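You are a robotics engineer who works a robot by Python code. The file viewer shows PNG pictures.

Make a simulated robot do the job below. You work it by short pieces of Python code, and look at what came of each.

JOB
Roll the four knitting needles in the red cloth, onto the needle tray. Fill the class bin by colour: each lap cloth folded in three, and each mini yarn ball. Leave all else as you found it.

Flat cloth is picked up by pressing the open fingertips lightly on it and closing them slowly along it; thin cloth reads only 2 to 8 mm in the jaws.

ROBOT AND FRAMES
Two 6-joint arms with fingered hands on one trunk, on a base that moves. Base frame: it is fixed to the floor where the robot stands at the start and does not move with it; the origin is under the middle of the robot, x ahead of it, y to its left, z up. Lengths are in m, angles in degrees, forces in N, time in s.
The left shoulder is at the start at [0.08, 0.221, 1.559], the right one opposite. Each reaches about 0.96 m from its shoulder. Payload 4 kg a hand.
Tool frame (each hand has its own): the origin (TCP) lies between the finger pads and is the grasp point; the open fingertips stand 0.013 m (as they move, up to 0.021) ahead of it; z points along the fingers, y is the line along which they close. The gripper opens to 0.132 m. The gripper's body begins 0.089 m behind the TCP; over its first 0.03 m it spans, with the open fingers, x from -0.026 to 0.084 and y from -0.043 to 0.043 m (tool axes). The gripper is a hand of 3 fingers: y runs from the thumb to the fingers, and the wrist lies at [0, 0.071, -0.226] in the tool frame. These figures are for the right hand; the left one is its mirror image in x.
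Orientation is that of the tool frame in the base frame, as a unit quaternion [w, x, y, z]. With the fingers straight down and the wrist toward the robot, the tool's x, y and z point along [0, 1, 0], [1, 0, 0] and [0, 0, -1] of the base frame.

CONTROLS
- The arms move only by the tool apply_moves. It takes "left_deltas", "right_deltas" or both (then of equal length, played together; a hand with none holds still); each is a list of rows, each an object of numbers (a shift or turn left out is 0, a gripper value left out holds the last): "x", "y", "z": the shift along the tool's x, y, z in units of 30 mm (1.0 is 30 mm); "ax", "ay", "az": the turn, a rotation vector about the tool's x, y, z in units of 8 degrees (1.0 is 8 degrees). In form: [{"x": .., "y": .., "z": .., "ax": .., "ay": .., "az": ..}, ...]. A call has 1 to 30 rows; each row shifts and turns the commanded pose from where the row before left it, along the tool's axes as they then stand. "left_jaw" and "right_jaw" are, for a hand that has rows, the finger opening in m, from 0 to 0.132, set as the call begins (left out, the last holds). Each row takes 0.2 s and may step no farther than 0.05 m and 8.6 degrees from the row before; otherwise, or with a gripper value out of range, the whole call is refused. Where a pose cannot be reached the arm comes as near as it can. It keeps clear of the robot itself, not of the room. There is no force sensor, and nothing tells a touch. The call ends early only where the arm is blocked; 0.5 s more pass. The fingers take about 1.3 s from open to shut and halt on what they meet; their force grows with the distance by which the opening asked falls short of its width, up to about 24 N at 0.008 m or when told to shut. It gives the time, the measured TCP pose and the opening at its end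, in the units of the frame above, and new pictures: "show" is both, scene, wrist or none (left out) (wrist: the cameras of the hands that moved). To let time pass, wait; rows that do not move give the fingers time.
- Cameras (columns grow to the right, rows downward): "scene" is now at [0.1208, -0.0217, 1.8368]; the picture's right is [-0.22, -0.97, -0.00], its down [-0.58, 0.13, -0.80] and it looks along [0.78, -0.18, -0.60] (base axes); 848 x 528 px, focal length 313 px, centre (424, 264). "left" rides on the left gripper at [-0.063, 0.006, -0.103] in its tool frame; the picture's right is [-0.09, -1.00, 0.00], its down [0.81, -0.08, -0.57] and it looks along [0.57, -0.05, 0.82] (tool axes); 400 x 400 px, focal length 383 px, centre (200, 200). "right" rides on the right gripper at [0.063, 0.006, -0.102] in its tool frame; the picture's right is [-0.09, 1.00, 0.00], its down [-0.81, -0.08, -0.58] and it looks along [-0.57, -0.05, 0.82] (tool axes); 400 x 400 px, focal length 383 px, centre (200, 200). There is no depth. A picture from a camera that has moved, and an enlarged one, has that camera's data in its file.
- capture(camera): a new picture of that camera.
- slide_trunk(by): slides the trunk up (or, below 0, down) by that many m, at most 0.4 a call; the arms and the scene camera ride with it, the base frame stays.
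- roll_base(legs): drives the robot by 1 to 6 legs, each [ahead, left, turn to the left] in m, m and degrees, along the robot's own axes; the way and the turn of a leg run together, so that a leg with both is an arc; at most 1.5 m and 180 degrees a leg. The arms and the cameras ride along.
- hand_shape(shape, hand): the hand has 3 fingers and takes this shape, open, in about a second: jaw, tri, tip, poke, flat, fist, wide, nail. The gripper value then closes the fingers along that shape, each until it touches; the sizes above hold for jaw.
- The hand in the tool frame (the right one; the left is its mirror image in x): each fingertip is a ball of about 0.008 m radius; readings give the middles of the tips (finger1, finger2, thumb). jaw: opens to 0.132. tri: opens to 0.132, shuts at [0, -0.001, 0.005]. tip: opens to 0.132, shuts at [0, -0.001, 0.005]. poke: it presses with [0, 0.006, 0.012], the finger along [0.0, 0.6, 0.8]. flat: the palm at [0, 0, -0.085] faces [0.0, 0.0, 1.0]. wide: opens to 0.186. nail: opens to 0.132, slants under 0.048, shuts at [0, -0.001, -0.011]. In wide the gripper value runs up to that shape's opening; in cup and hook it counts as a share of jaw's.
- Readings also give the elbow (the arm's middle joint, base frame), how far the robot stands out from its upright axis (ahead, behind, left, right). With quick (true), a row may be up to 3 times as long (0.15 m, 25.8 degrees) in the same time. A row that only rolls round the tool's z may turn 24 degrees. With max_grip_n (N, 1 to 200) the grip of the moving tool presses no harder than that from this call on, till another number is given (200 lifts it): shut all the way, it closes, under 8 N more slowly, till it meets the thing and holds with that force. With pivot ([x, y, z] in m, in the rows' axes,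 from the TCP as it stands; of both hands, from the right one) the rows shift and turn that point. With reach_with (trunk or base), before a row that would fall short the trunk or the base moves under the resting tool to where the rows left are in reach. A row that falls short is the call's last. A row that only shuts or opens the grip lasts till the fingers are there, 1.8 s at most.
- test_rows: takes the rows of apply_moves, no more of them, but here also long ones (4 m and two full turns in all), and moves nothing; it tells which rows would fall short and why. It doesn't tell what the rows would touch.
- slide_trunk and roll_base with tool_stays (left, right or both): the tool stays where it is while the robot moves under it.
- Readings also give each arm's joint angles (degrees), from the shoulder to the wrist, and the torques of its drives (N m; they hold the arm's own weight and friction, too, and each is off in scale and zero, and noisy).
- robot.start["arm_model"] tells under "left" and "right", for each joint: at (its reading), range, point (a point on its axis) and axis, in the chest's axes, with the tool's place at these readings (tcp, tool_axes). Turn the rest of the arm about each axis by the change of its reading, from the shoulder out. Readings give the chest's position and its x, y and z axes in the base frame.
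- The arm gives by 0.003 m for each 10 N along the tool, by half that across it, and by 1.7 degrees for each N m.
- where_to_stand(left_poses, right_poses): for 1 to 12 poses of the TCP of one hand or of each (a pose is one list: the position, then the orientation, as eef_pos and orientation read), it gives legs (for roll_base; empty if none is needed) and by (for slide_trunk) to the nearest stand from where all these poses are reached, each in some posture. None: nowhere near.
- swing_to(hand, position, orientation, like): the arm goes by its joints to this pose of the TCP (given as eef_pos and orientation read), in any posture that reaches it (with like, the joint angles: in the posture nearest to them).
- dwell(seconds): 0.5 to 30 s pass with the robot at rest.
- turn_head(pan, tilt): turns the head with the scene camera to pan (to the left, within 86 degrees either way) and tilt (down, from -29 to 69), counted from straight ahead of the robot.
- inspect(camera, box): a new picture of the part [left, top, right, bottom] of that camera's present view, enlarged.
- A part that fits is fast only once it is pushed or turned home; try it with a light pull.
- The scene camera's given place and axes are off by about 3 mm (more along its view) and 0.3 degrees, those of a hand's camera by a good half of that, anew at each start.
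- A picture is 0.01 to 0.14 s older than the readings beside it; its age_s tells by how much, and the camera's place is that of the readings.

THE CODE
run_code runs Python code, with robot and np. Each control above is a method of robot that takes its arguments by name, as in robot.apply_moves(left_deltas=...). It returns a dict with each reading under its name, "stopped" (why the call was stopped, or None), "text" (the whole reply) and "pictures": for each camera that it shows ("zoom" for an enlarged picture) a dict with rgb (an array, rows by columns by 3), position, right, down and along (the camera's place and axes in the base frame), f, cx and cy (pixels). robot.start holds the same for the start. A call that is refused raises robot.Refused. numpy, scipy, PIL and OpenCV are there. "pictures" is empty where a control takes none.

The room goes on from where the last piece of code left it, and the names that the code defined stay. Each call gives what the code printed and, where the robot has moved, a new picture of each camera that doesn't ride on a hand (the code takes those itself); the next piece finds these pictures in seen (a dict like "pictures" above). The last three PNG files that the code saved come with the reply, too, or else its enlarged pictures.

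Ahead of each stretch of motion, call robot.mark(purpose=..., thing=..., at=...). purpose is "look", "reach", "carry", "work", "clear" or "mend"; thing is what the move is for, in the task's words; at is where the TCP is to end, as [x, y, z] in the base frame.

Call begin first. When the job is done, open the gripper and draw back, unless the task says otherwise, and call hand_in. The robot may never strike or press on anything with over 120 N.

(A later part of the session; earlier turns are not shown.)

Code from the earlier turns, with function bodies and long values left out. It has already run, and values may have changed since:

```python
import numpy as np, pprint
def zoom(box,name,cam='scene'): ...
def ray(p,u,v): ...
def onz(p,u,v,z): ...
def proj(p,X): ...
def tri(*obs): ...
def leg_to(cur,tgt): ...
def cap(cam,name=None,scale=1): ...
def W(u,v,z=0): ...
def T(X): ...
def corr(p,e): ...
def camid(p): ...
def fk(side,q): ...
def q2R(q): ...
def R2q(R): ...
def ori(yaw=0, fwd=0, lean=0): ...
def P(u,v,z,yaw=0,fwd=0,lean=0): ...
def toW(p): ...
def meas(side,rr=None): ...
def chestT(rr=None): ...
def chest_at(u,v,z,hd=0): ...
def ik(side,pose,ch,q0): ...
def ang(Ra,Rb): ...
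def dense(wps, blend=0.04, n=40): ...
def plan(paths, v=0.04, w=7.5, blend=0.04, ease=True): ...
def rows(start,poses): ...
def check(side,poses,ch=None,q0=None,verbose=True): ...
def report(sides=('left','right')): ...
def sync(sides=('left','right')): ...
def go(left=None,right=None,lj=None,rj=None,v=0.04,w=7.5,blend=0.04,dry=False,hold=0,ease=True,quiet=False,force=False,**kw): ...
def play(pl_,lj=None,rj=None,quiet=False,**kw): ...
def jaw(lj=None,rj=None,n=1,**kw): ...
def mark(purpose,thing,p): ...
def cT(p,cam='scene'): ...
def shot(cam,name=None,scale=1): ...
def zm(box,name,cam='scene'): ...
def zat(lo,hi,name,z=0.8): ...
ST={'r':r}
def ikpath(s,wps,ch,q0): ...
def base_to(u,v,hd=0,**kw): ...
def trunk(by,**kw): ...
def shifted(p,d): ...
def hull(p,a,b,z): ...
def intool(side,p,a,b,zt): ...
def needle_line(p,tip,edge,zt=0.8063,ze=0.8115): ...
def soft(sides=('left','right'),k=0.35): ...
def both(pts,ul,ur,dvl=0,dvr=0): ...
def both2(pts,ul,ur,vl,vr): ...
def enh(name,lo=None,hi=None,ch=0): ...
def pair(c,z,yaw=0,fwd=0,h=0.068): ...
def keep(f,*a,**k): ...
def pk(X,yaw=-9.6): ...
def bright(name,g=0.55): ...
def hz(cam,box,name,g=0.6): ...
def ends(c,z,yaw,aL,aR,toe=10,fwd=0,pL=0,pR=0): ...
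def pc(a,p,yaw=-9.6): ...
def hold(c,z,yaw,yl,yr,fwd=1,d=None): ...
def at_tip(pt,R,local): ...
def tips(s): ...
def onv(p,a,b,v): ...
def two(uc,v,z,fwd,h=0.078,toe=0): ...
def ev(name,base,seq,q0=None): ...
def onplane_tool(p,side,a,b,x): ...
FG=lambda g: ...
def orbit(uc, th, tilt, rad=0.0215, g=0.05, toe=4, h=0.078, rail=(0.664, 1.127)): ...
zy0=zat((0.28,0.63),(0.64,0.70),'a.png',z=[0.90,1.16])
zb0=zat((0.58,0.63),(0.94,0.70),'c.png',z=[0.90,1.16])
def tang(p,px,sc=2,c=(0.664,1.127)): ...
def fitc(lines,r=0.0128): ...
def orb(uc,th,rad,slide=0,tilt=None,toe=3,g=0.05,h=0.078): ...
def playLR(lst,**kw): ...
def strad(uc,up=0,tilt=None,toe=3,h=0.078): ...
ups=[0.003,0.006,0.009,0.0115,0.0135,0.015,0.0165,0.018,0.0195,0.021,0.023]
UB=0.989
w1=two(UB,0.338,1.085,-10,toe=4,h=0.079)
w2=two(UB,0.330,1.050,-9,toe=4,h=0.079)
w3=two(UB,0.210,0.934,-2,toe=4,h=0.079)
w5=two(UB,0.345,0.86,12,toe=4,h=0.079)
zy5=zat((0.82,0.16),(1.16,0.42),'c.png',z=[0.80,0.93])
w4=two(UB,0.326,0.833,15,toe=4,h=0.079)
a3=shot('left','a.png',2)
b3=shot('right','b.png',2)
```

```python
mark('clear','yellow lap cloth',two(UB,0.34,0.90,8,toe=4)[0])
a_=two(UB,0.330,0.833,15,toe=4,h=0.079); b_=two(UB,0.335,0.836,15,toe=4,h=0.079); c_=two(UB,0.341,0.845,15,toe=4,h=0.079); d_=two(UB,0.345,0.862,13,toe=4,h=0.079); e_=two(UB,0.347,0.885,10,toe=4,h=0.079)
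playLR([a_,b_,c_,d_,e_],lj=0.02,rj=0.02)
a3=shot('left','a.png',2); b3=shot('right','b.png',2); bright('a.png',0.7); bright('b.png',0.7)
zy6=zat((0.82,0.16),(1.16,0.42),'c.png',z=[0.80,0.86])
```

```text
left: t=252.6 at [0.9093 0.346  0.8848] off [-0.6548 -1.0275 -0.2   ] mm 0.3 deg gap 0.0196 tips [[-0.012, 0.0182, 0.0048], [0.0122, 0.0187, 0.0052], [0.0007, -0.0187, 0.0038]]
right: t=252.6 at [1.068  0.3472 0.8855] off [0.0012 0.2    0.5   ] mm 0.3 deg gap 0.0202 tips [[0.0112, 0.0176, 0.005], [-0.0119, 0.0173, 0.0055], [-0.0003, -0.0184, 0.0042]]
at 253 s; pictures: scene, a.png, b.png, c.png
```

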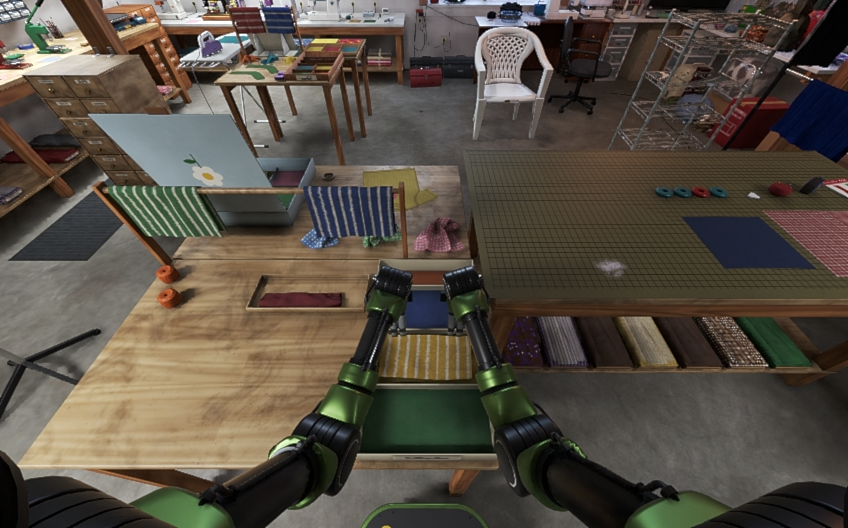

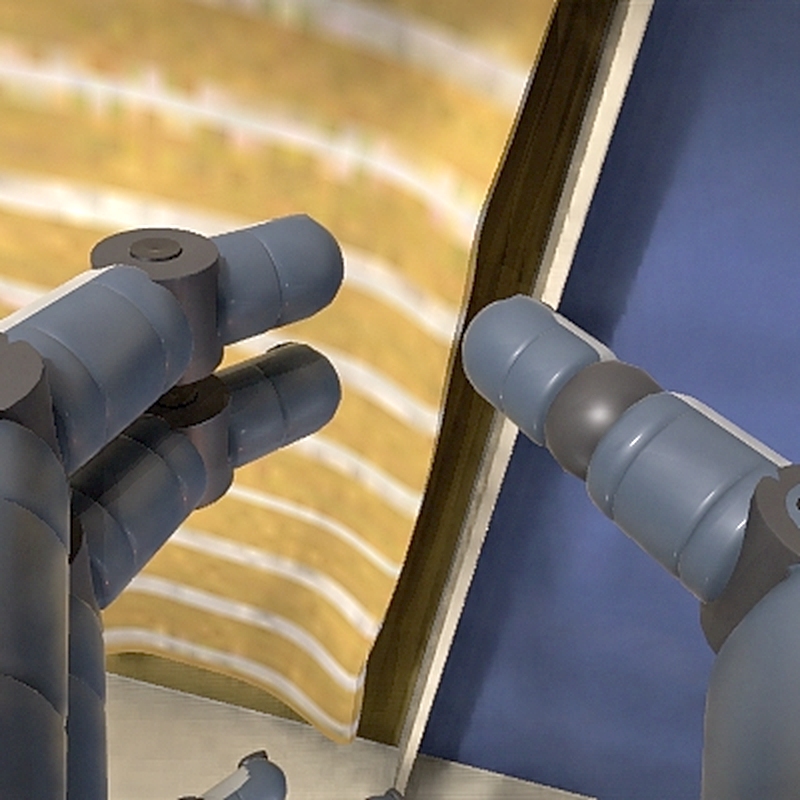

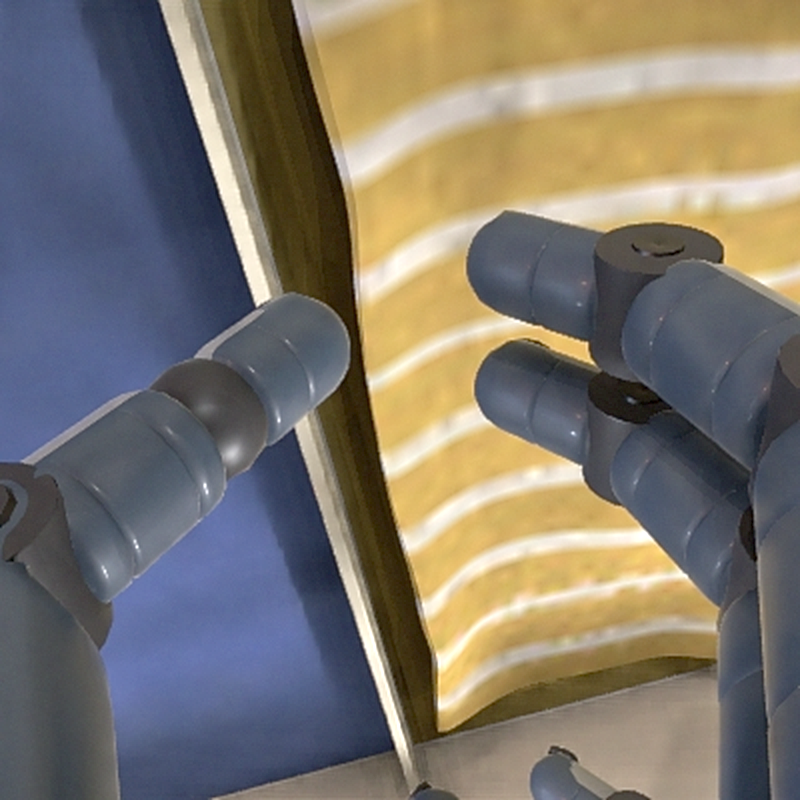

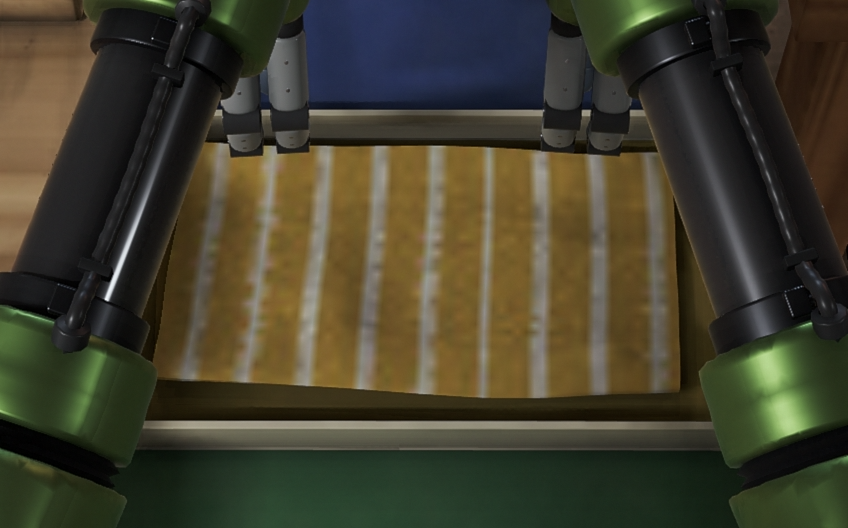

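```python
print('yellow outline',[onz(zy6,a,b,z).round(3) for a,b,z in [(160,378,0.815),(500,398,0.815),(680,390,0.815),(672,153,0.82),(430,146,0.82),(205,143,0.82)]])
UC=0.751
mark('reach','blue lap cloth',orb(UC,-30,0.018,-0.007)[0])
soft()
m_=two(UB,0.39,1.02,-6,toe=4,h=0.079); n_=two(UB,0.52,1.165,-24,toe=4,h=0.079)
go(left=[m_[0],n_[0]],right=[m_[1],n_[1]],lj=0.05,rj=0.05,v=0.045,blend=0.06,max_grip_n=200)
zy7=zat((0.82,0.16),(1.16,0.42),'a.png',z=[0.80,0.86])
base_to(UC+0.002,-0.21,0)
report()
zb1=zat((0.58,0.63),(0.94,0.70),'c.png',z=[0.90,1.16])
zy8=zat((0.82,0.16),(1.16,0.42),'b.png',z=[0.80,0.86])
```

```text
yellow outline [array([0.857, 0.227, 0.815]), array([1.027, 0.218, 0.815]), array([1.117, 0.222, 0.815]), array([1.125, 0.352, 0.82 ]), array([0.993, 0.355, 0.82 ]), array([0.869, 0.356, 0.82 ])]
  left: n=9 margin 9 at [ -16.   39.    0.   90.  -20.  -68. -163.] err 0.0000 jump 6 end [ -16.   39.    0.   90.  -20.  -68. -163.]
  right: n=9 margin 8 at [ -16.   39.    0.   91.  -19.  -68. -164.] err 0.0000 jump 6 end [ -16.   39.    0.   91.  -19.  -68. -164.]
left: t=255.0 at [0.9097 0.5202 1.1652] off [-0.3147  0.1576  0.2   ] mm 0.3 deg gap 0.0496 tips [[-0.0119, 0.0325, 0.0054], [0.0124, 0.0333, 0.0058], [0.0003, -0.0341, 0.0046]]
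right: t=255.0 at [1.0697 0.5193 1.1648] off [ 1.676  -0.7098 -0.2   ] mm 0.3 deg gap 0.0498 tips [[0.0117, 0.033, 0.0047], [-0.0124, 0.032, 0.0044], [-0.0004, -0.0337, 0.0041]]
base None [ 0.7534 -0.211   0.    ] 0.10000000000000853 [0.816, 0.29, 0.309, 0.31]
left: t=257.7 at [0.6745 0.5581 1.1648] off [0. 0. 0.] mm 0.0 deg gap 0.0496 tips [[-0.0119, 0.0325, 0.0054], [0.0124, 0.0333, 0.0058], [0.0003, -0.0341, 0.0046]]
right: t=257.7 at [0.8333 0.5554 1.1651] off [0. 0. 0.] mm 0.0 deg gap 0.0498 tips [[0.0117, 0.033, 0.0047], [-0.0124, 0.032, 0.0044], [-0.0004, -0.0337, 0.0041]]
at 258 s; pictures: scene, a.png, c.png, b.png
```

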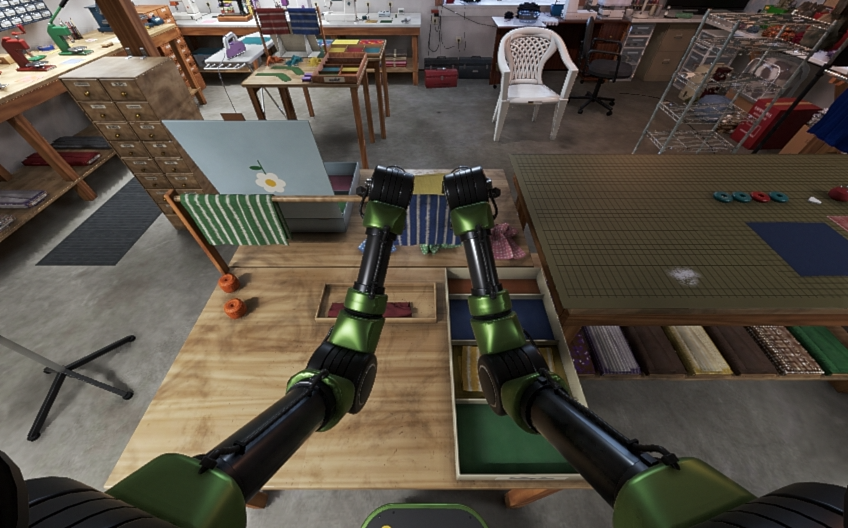

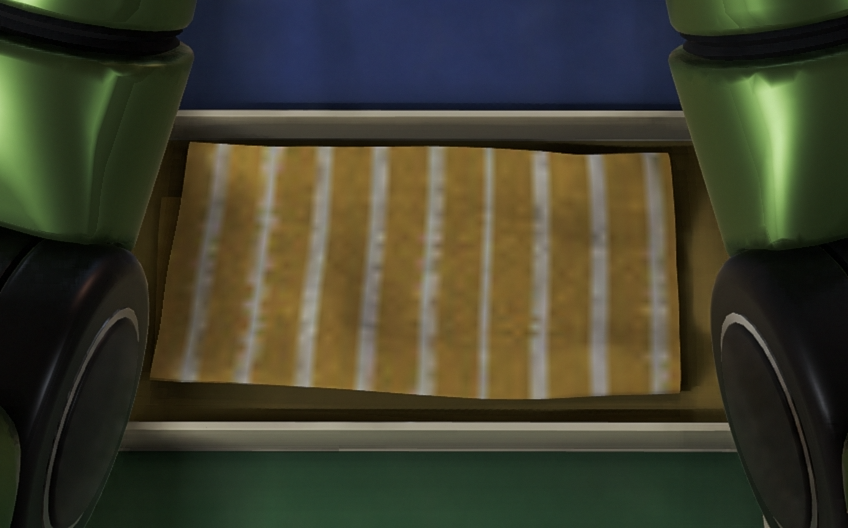

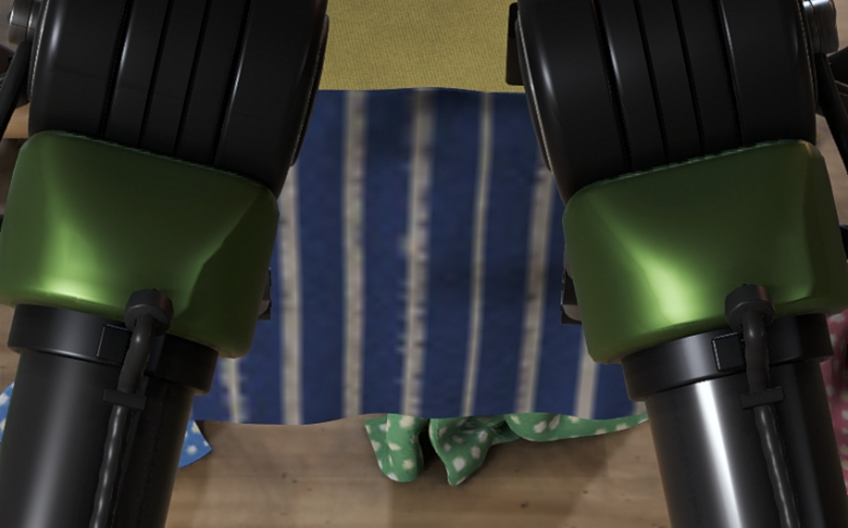

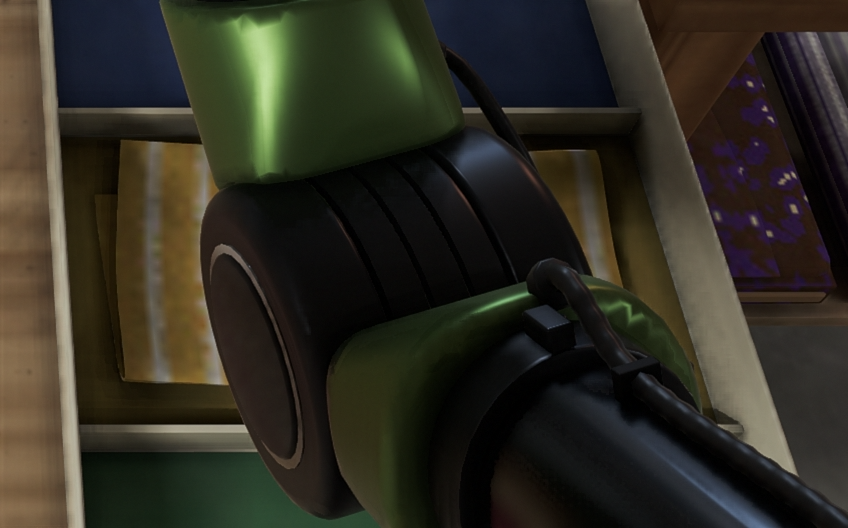

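```python
print('blue hem',[onv(zb1,a,b,0.648).round(3) for a,b in [(230,421),(300,425),(390,413),(470,416),(600,419)]])
print('stripes top',[onv(zb1,a,b,0.66).round(3) for a,b in [(355,110),(423,110),(487,110)]])
print('from earlier', onv(zb0,143,125,0.663), onv(zb0,695,125,0.663), 'yellow s5',onv(zy0,440,110,0.66))
A=two(UC,0.625,1.19,-27,toe=3)
B=orb(UC,0,0.046); C=orb(UC,-24,0.036,-0.002)
go(left=[A[0],B[0],C[0]],right=[A[1],B[1],C[1]],v=[0.04,0.035,0.02],blend=0.02)
a2=shot('left','a.png',2); b2=shot('right','b.png',2); bright('a.png',0.7); bright('b.png',0.7)
```

```text
blue hem [array([0.662, 0.648, 0.956]), array([0.698, 0.648, 0.953]), array([0.743, 0.648, 0.962]), array([0.784, 0.648, 0.96 ]), array([0.85 , 0.648, 0.958])]
stripes top [array([0.728, 0.66 , 1.137]), array([0.758, 0.66 , 1.137]), array([0.786, 0.66 , 1.138])]
from earlier [0.6222 0.663  1.1345] [0.8877 0.663  1.1357] yellow s5 [0.4661 0.66   1.138 ]
  left: n=6 margin 9 at [ -16.   42.    0.   87.  -19.  -66. -163.] err 0.0000 jump 11 end [ -13.   62.    0.   46.  -22.  -43. -158.]
  right: n=6 margin 8 at [ -15.   41.    0.   88.  -19.  -66. -164.] err 0.0000 jump 11 end [ -13.   62.    0.   46.  -21.  -43. -158.]
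left: t=259.4 at [0.6697 0.7061 1.1826] off [-1.9244 -0.0884  1.6185] mm 0.3 deg gap 0.0496 tips [[-0.0119, 0.0325, 0.0054], [0.0124, 0.0333, 0.0058], [0.0003, -0.0341, 0.0046]]
right: t=259.4 at [0.8291 0.7078 1.1817] off [-1.3125  1.5421  0.7185] mm 0.2 deg gap 0.0498 tips [[0.0117, 0.033, 0.0047], [-0.0124, 0.032, 0.0044], [-0.0004, -0.0337, 0.0041]]
at 259 s; pictures: scene, a.png, b.png
```

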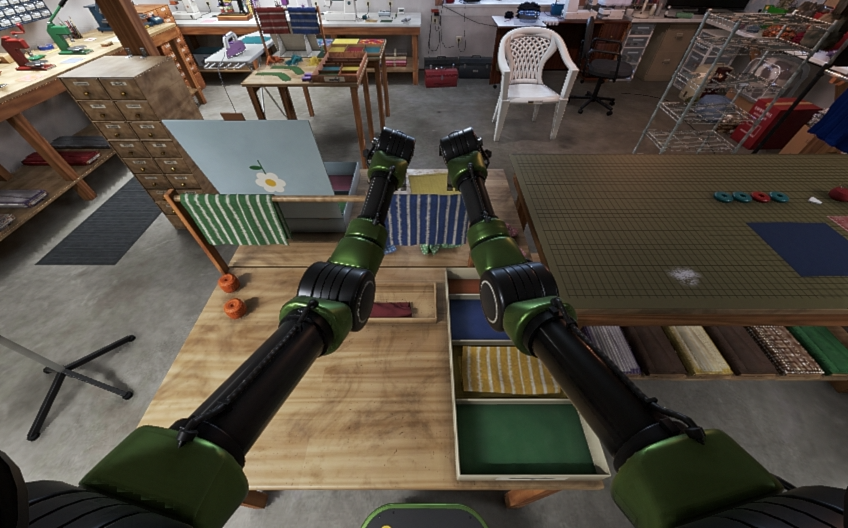

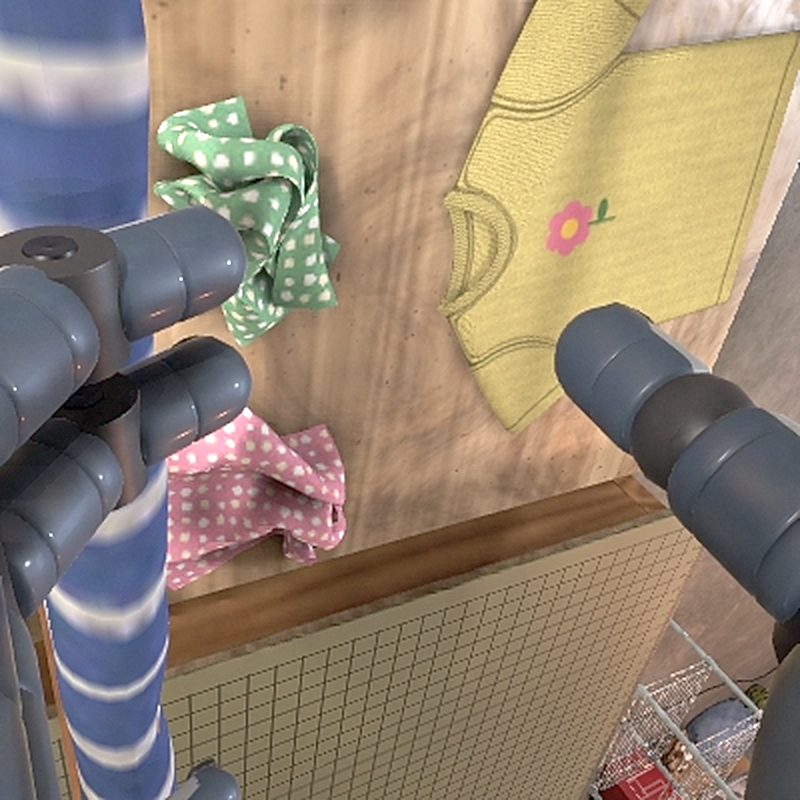

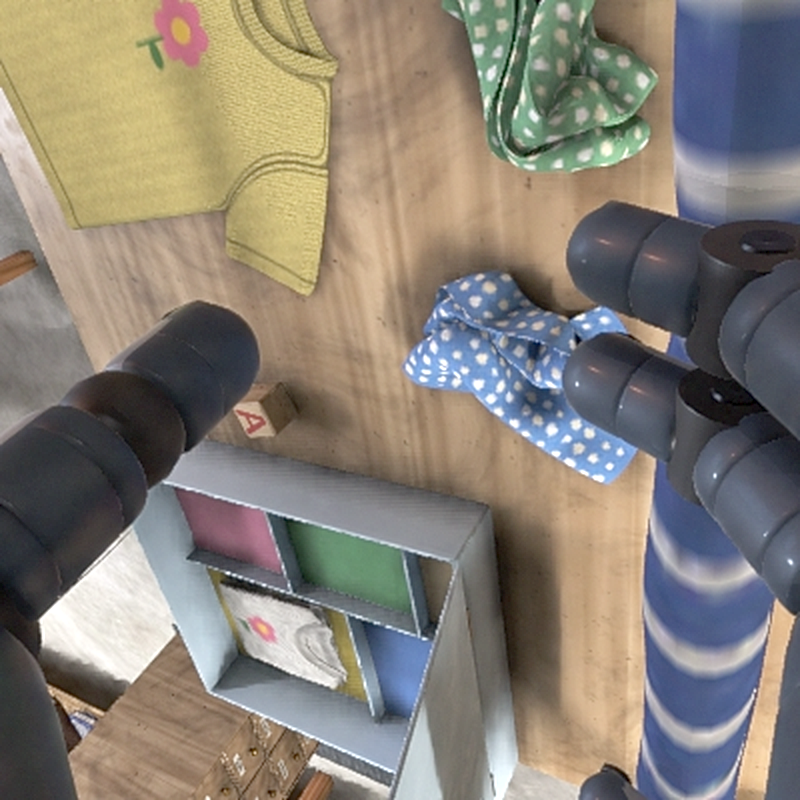

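```python
TL=tang(a2,[(143,0),(149,150),(167,490),(168,620),(175,770),(48,610),(62,700),(82,790)])
TR=tang(b2,[(676,0),(674,150),(655,470),(645,650),(637,780),(772,600),(755,700),(735,790)])
zy8=zat((0.82,0.18),(1.02,0.39),'b.png',z=[0.80,0.86]); bright('b.png',0.6)
```

```text
u=0.630 normal [0.977 0.212] dist from centre 16.5 mm
 u=0.654 normal [0.977 0.212] dist from centre 16.5 mm
 u=0.733 normal [0.976 0.218] dist from centre 17.5 mm
 u=0.778 normal [0.977 0.212] dist from centre 16.5 mm
 u=0.849 normal [0.977 0.214] dist from centre 16.8 mm
 u=0.767 normal [1.    0.018] dist from centre -11.4 mm
 u=0.802 normal [1.    0.016] dist from centre -11.7 mm
 u=0.848 normal [1.    0.025] dist from centre -10.4 mm
 u=0.868 normal [0.981 0.193] dist from centre 15.4 mm
 u=0.844 normal [0.982 0.187] dist from centre 14.4 mm
 u=0.772 normal [0.982 0.188] dist from centre 14.6 mm
 u=0.708 normal [0.982 0.188] dist from centre 14.6 mm
 u=0.643 normal [0.982 0.19 ] dist from centre 14.8 mm
 u=0.737 normal [ 1.    -0.009] dist from centre -13.7 mm
 u=0.698 normal [ 1.    -0.012] dist from centre -14.0 mm
 u=0.653 normal [ 1.    -0.006] dist from centre -13.3 mm
at 259 s; pictures: b.png
```

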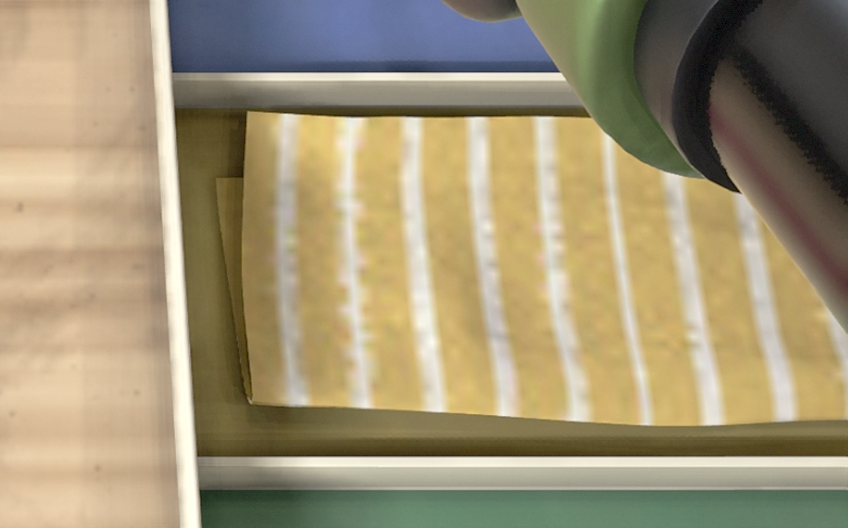

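```python
print('far-left',tri((zy7,189,142),(zy8,247,111)),'near-left',tri((zy7,151,379),(zy8,250,404)),'bottom hem',tri((zy7,161,197),(zy8,217,178)))
RAIL=np.array([0.666,1.129]); UC=0.753
def stroke(uc):
    return ([orb(uc,-29,0.026,-0.006),orb(uc,-30,0.020,-0.007),orb(uc,-30,0.0183,-0.007),orb(uc,-30,0.0185,-0.004),orb(uc,-30,0.019,0)]
      +[orb(uc,th,0.019) for th in np.linspace(-30,118,10)[1:]]
      +[orb(uc,134,0.0183),orb(uc,148,0.018),orb(uc,148,0.018,0.005),orb(uc,148,0.018,0.009),orb(uc,148,0.024,0.008),orb(uc,138,0.029,0.002)])
mark('work','blue lap cloth',orb(UC,138,0.029,0.002)[0])
playLR(stroke(UC))
zb2=zat((0.58,0.63),(0.94,0.70),'c.png',z=[0.86,1.16])
a3=shot('left','a.png',2); b3=shot('right','b.png',2); bright('a.png',0.7); bright('b.png',0.7)
```

```text
far-left (array([0.861 , 0.3553, 0.8228]), [0.0, 0.0]) near-left (array([0.8529, 0.2262, 0.8146]), [0.0004, 0.0004]) bottom hem (array([0.8468, 0.3298, 0.8081]), [0.0002, 0.0002])
left: t=263.9 at [0.6723 0.6734 1.1264] off [-1.3305 -1.4309  0.3822] mm 0.2 deg gap 0.0496 tips [[-0.0119, 0.0325, 0.0054], [0.0123, 0.0327, 0.0056], [0.0003, -0.0341, 0.0046]]
right: t=263.9 at [0.8306 0.6759 1.1252] off [-1.8155  1.0522 -0.8178] mm 0.3 deg gap 0.0501 tips [[0.0117, 0.033, 0.0047], [-0.0121, 0.0336, 0.0053], [-0.0004, -0.0337, 0.0041]]
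at 265 s; pictures: scene, c.png, a.png, b.png
```

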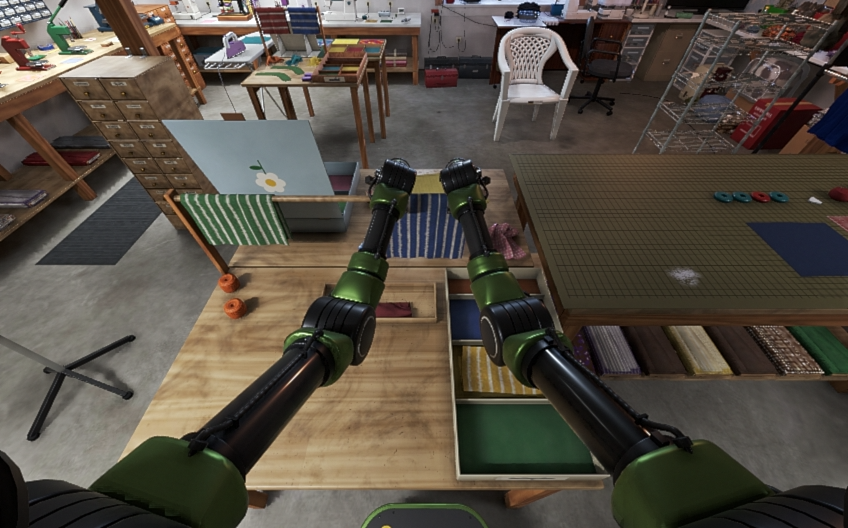

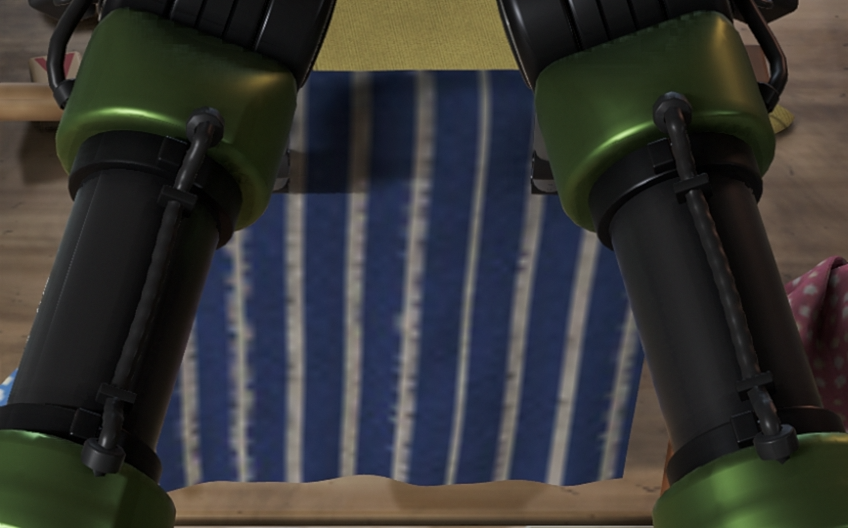

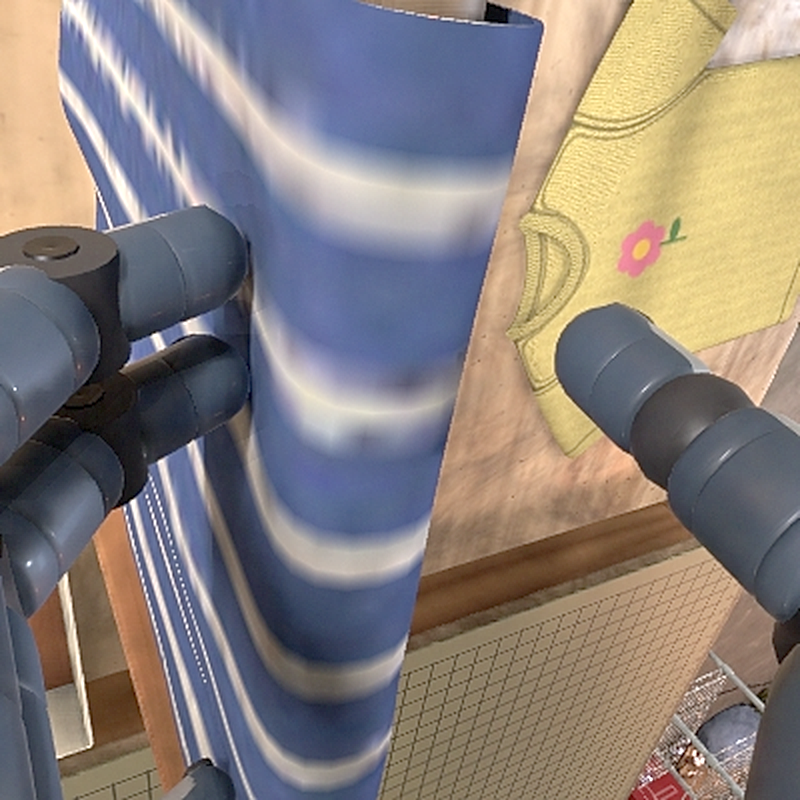

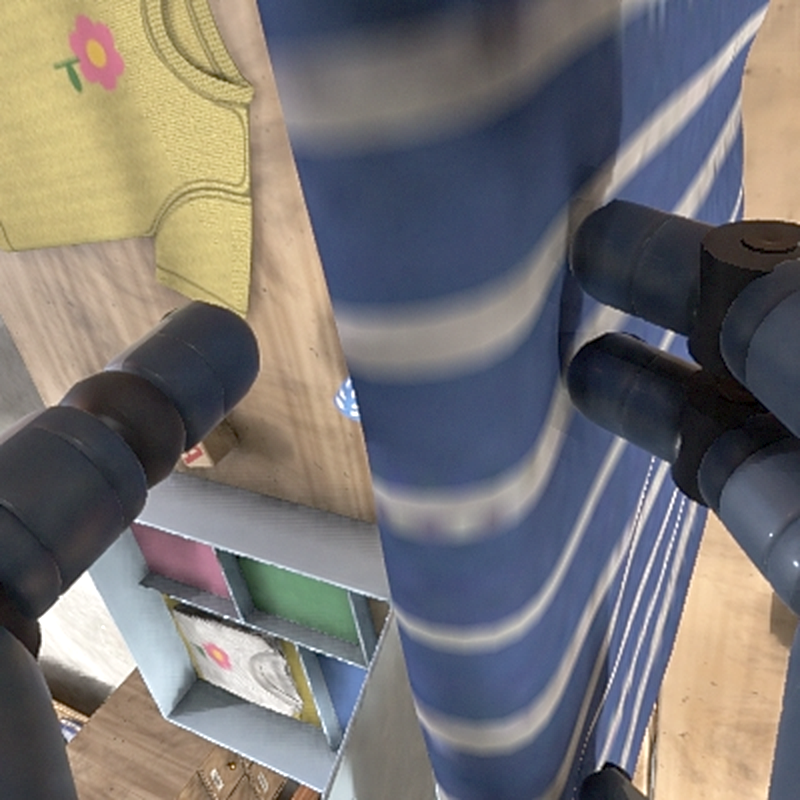

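```python
print([onv(zb2,a,b,0.648).round(3) for a,b in [(175,487),(290,482),(360,475),(450,485),(622,479)]])
mark('reach','blue lap cloth',strad(UC,0.023)[0])
playLR([orb(UC,126,0.032)]+[strad(UC)]*7+[strad(UC,x) for x in ups],lj=0,rj=0,max_grip_n=6)
a3=shot('left','a.png',2); b3=shot('right','b.png',2); bright('a.png',0.7); bright('b.png',0.7)
```

```text
[array([0.621, 0.648, 0.877]), array([0.687, 0.648, 0.881]), array([0.726, 0.648, 0.887]), array([0.777, 0.648, 0.879]), array([0.874, 0.648, 0.885])]
left: t=268.8 at [0.6753 0.652  1.1537] off [-0.4224 -0.8534 -0.0225] mm 0.2 deg gap 0.006 tips [[-0.0122, 0.0088, 0.0043], [0.0118, 0.0082, 0.0038], [-0.0005, -0.0071, 0.0019]]
right: t=268.8 at [0.8283 0.6545 1.1522] off [-1.9742  1.6236 -1.5225] mm 0.2 deg gap 0.0064 tips [[0.013, 0.0075, 0.0039], [-0.0121, 0.0066, 0.0041], [0.0002, -0.0102, 0.0024]]
at 269 s; pictures: scene, a.png, b.png
```

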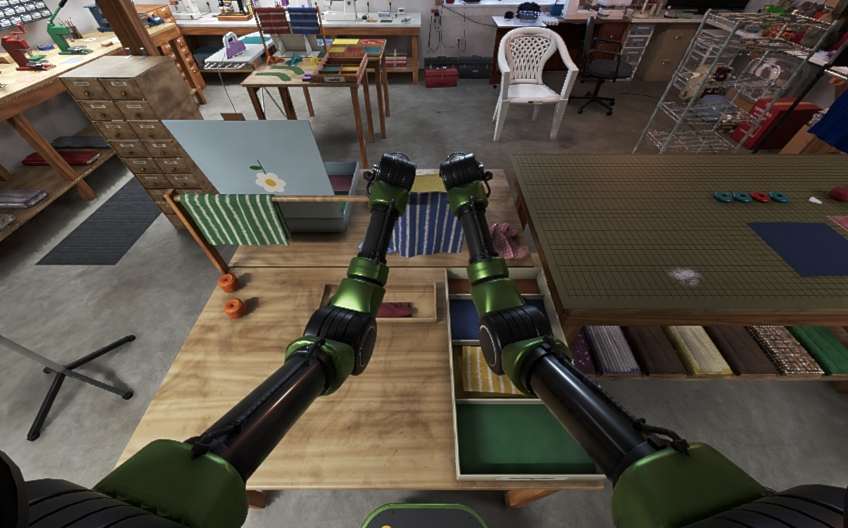

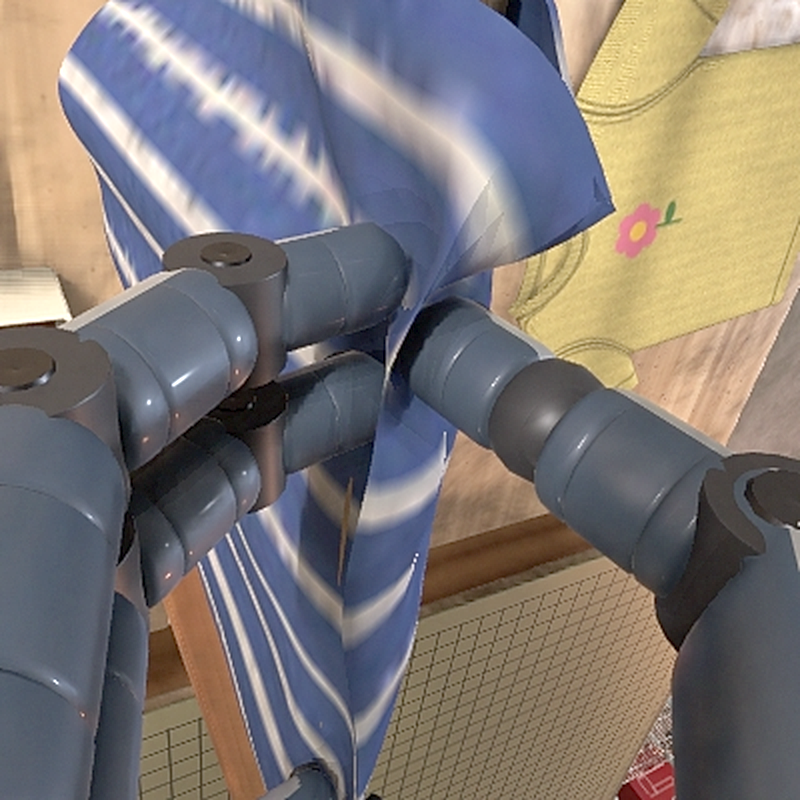

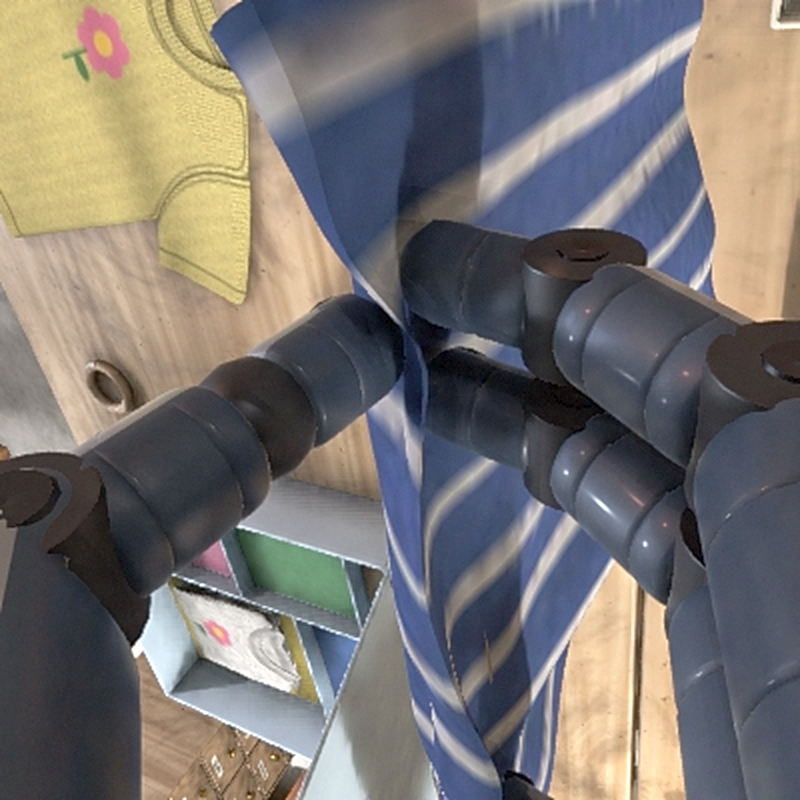

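```python
def lay(vc,tend=15,ub=0.989):
    d=vc-0.2845
    return [two(ub,0.338+d,1.085,-10,toe=4,h=0.079),two(ub,0.330+d,1.050,-9,toe=4,h=0.079),two(ub,0.210+d,0.934,-2,toe=4,h=0.079),two(ub,0.326+d,0.833,tend,toe=4,h=0.079),two(ub,0.341+d,0.845,tend,toe=4,h=0.079),two(ub,0.347+d,0.885,tend-5,toe=4,h=0.079)]
for base,te in (((0.989,-0.24,1.42),15),((0.989,-0.24,1.42),0),((0.989,-0.24,1.30),15),((0.989,-0.24,1.30),8),((0.989,-0.24,1.22),12),((0.989,-0.225,1.30),10)):
    q=np.array(ST['r']['right_joint angles']); out=[]
    for p in lay(0.4575,te):
        q,e,m=ik('right',p[1],chest_at(*base),q); out.append((round(e,3),round(m),int(q[3])))
    print(base,te,out)
mark('carry','blue lap cloth',(np.array([0.91,0.50,0.833]),))
A=two(UC,0.632,1.19,-26,toe=3)
go(left=[A[0]],right=[A[1]],v=0.015)
a3=shot('left','a.png',2); b3=shot('right','b.png',2); bright('a.png',0.7); bright('b.png',0.7)
```

```text
(0.989, -0.24, 1.42) 15 [(0.0, 9, 81), (0.0, 10, 79), (0.0, 13, 91), (0.031, 11, 23), (0.039, 11, 23), (0.01, 13, 23)]
(0.989, -0.24, 1.42) 0 [(0.0, 9, 81), (0.0, 10, 79), (0.0, 13, 91), (0.0, 19, 35), (0.0, 20, 29), (0.0, 18, 48)]
(0.989, -0.24, 1.3) 15 [(0.0, 5, 84), (0.0, 6, 85), (0.0, 9, 102), (0.0, 10, 37), (0.0, 10, 28), (0.0, 9, 46)]
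(0.989, -0.24, 1.3) 8 [(0.0, 5, 84), (0.0, 6, 85), (0.0, 9, 102), (0.0, 10, 51), (0.0, 10, 46), (0.0, 10, 57)]
(0.989, -0.24, 1.22) 12 [(0.0, 4, 83), (0.0, 4, 85), (0.0, 6, 106), (0.0, 8, 55), (0.0, 8, 50), (0.0, 8, 59)]
(0.989, -0.225, 1.3) 10 [(0.0, 5, 88), (0.0, 6, 89), (0.0, 9, 105), (0.0, 10, 54), (0.0, 10, 50), (0.0, 9, 60)]
  left: n=4 margin 9 at [ -15.   50.    0.   73.  -19.  -59. -163.] err 0.0001 jump 3 end [ -15.   50.    0.   73.  -19.  -59. -163.]
  right: n=4 margin 8 at [ -14.   50.    0.   74.  -18.  -59. -164.] err 0.0001 jump 3 end [ -14.   50.    0.   74.  -18.  -59. -164.]
left: t=270.5 at [0.6734 0.6307 1.1895] off [-1.5735 -1.3248 -0.5   ] mm 0.3 deg gap 0.0062 tips [[-0.0122, 0.0088, 0.0043], [0.0118, 0.0082, 0.0038], [-0.0005, -0.0071, 0.0019]]
right: t=270.5 at [0.8298 0.6333 1.1895] off [-1.25    1.3237 -0.5   ] mm 0.2 deg gap 0.0064 tips [[0.013, 0.0075, 0.0039], [-0.0121, 0.0066, 0.0041], [0.0002, -0.0102, 0.0024]]
at 271 s; pictures: scene, a.png, b.png
```

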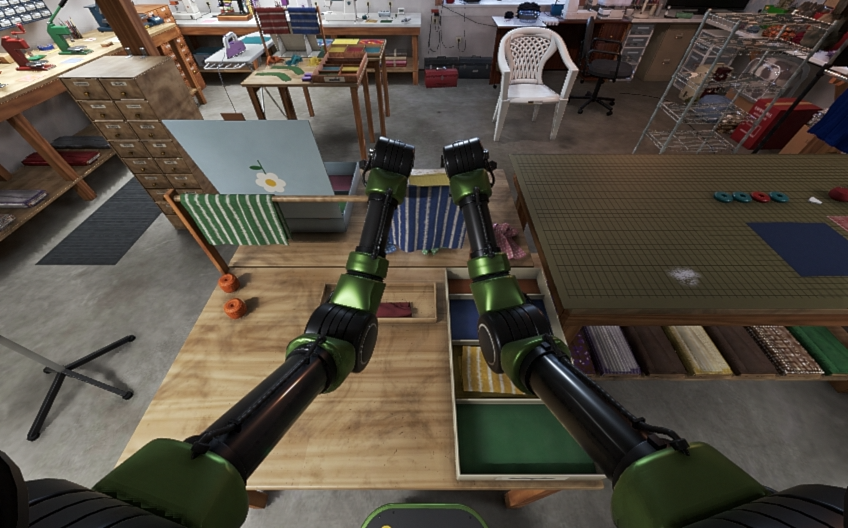

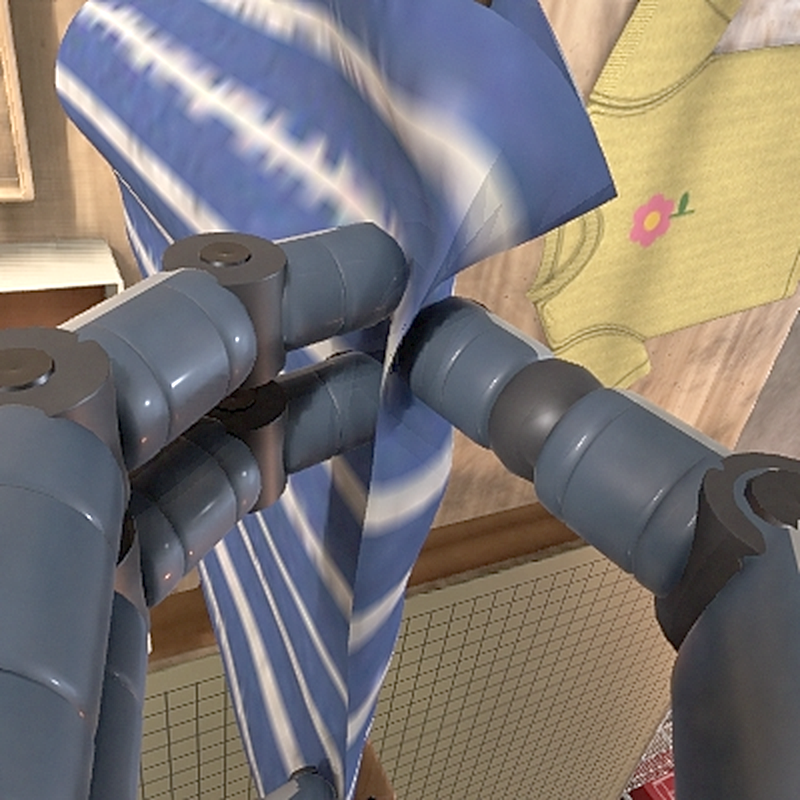

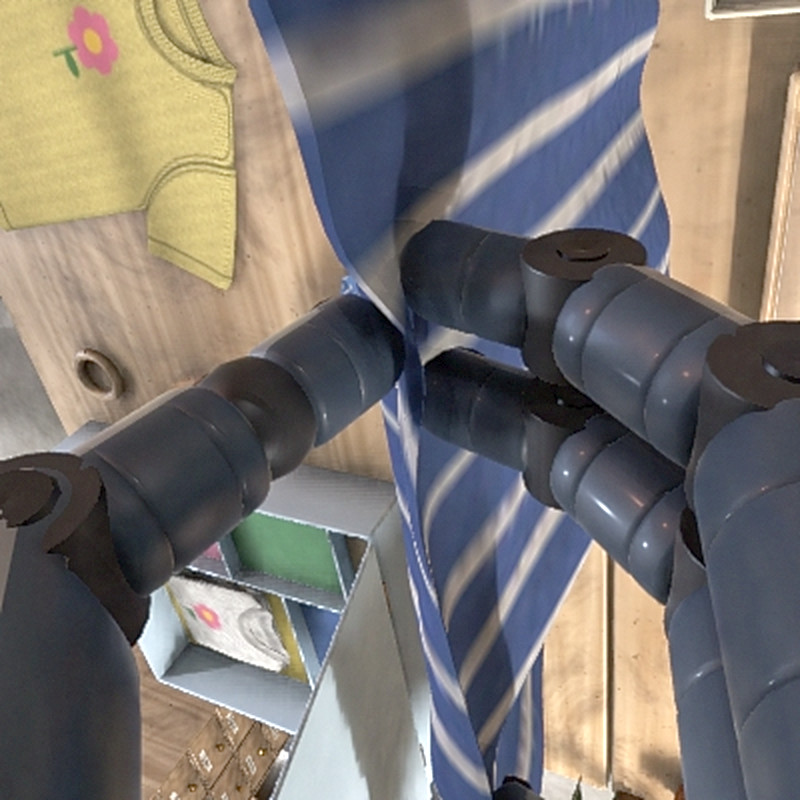

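```python
B=two(UC,0.565,1.19,-21,toe=4); C=two(UC,0.530,1.165,-13,toe=4)
go(left=[B[0],C[0]],right=[B[1],C[1]],v=0.022,blend=0.03)
a3=shot('left','a.png',2); b3=shot('right','b.png',2); bright('a.png',0.7); bright('b.png',0.7)
zb4=zat((0.58,0.49),(0.93,0.57),'c.png',z=[0.86,1.19])
```

```text
left: n=6 margin 7 at [ -16.   43.    0.   89.  -16.  -81. -165.] err 0.0002 jump 5 end [ -16.   43.    0.   89.  -16.  -81. -165.]
  right: n=6 margin 6 at [ -15.   42.    0.   90.  -15.  -81. -166.] err 0.0002 jump 5 end [ -15.   42.    0.   90.  -15.  -81. -166.]
left: t=274.5 at [0.6747 0.5297 1.1651] off [-0.3142 -0.2782  0.1   ] mm 0.2 deg gap 0.0062 tips [[-0.0122, 0.0088, 0.0043], [0.0118, 0.0082, 0.0038], [-0.0005, -0.0071, 0.0019]]
right: t=274.5 at [0.8295 0.5304 1.165 ] off [-1.4579  0.4474  0.    ] mm 0.2 deg gap 0.0064 tips [[0.013, 0.0075, 0.0039], [-0.0121, 0.0066, 0.0041], [0.0002, -0.0102, 0.0024]]
at 276 s; pictures: scene, a.png, b.png, c.png
```

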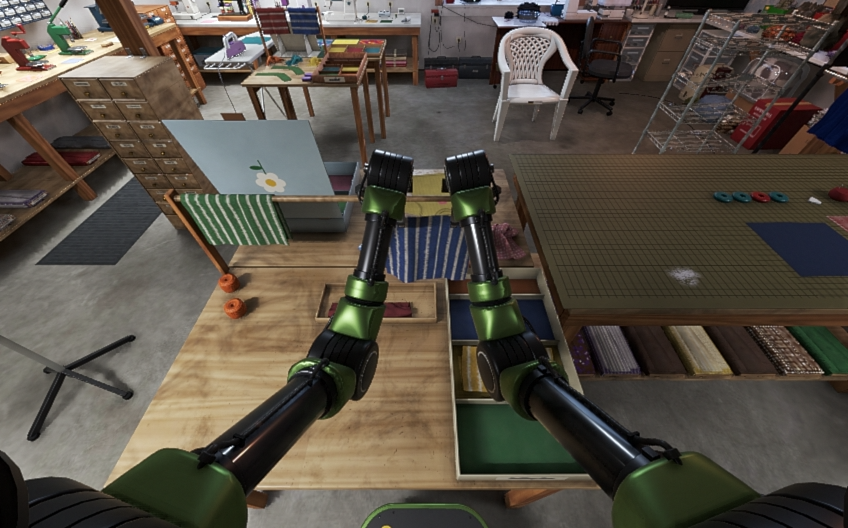

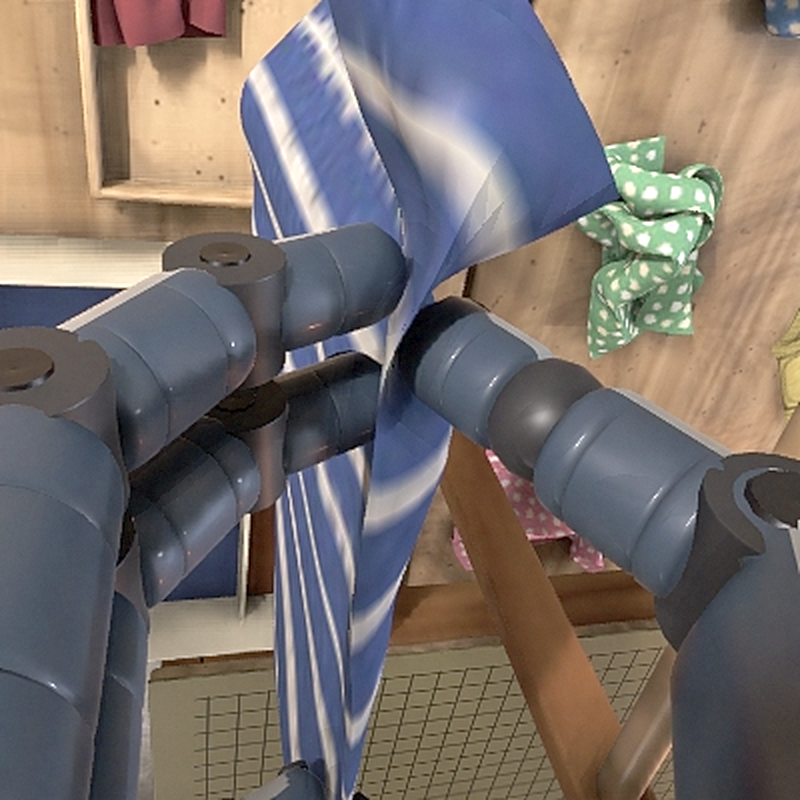

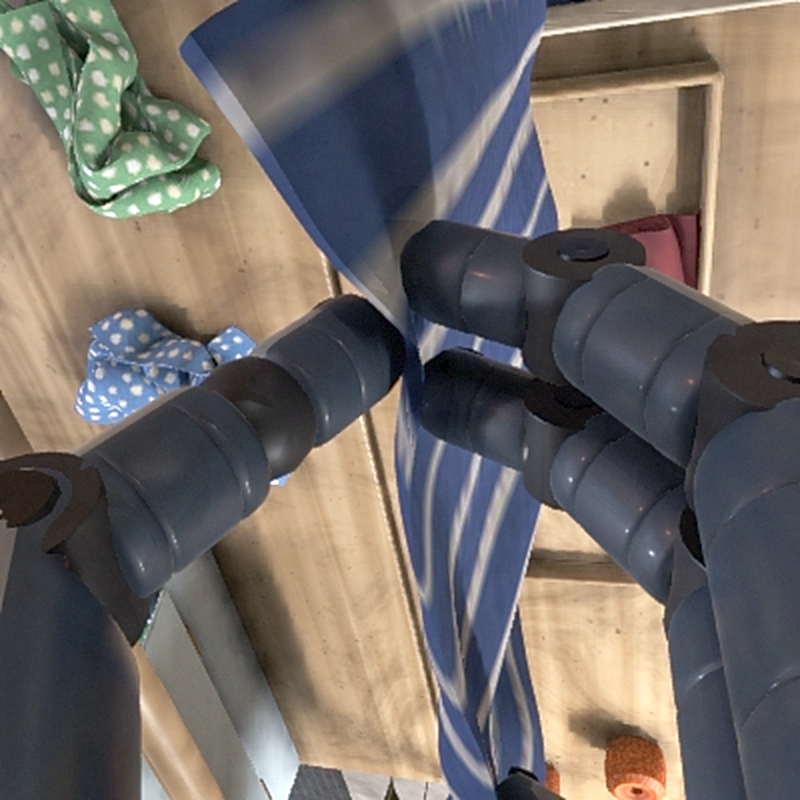

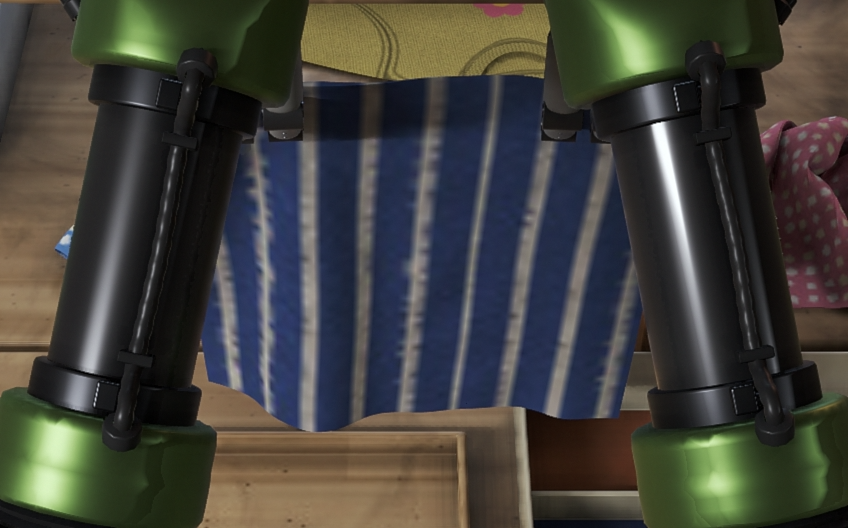

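```python
for nm,pz,p,ph in [('s2',(268,410),a3,(305,25)),('s3',(310,430),a3,(255,70)),('s4',(357,420),a3,(254,165)),('s8',(553,416),b3,(540,35)),('s7',(504,407),b3,(530,110)),('s6',(456,409),b3,(547,178))]:
    print(nm,tri((zb4,*pz),(p,ph[0]/2,ph[1]/2)))
print('top',onv(zb4,435,77,0.53),'hem corners',onv(zb4,208,381,0.555),onv(zb4,619,417,0.53))
base_to(0.989,-0.237,0)
report()
a3=shot('left','a.png',2); b3=shot('right','b.png',2); bright('a.png',0.7); bright('b.png',0.7)
zb5=zat((0.82,0.35),(1.16,0.56),'c.png',z=[0.80,1.18])
```

```text
s2 (array([0.6662, 0.5447, 0.9095]), [0.0039, 0.0039])
s3 (array([0.6892, 0.5261, 0.9114]), [0.0004, 0.0004])
s4 (array([0.7212, 0.5244, 0.9267]), [0.0047, 0.0047])
s8 (array([0.832 , 0.5292, 0.9221]), [0.0011, 0.0011])
s7 (array([0.8033, 0.5348, 0.9235]), [0.001, 0.001])
s6 (array([0.7748, 0.5288, 0.9286]), [0.0007, 0.0007])
top [0.7592 0.53   1.1755] hem corners [0.6265 0.555  0.9217] [0.8723 0.53   0.9198]
base None [ 0.9854 -0.2344  0.    ] 0.0 [0.79, 0.29, 0.308, 0.311]
left: t=279.4 at [0.9144 0.5029 1.1657] off [0. 0. 0.] mm 0.0 deg gap 0.0062 tips [[-0.0122, 0.0088, 0.0043], [0.0118, 0.0082, 0.0038], [-0.0005, -0.0071, 0.0019]]
right: t=279.4 at [1.0703 0.5041 1.1644] off [0. 0. 0.] mm 0.0 deg gap 0.0064 tips [[0.013, 0.0075, 0.0039], [-0.0121, 0.0066, 0.0041], [0.0002, -0.0102, 0.0024]]
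at 280 s; pictures: scene, a.png, b.png, c.png
```

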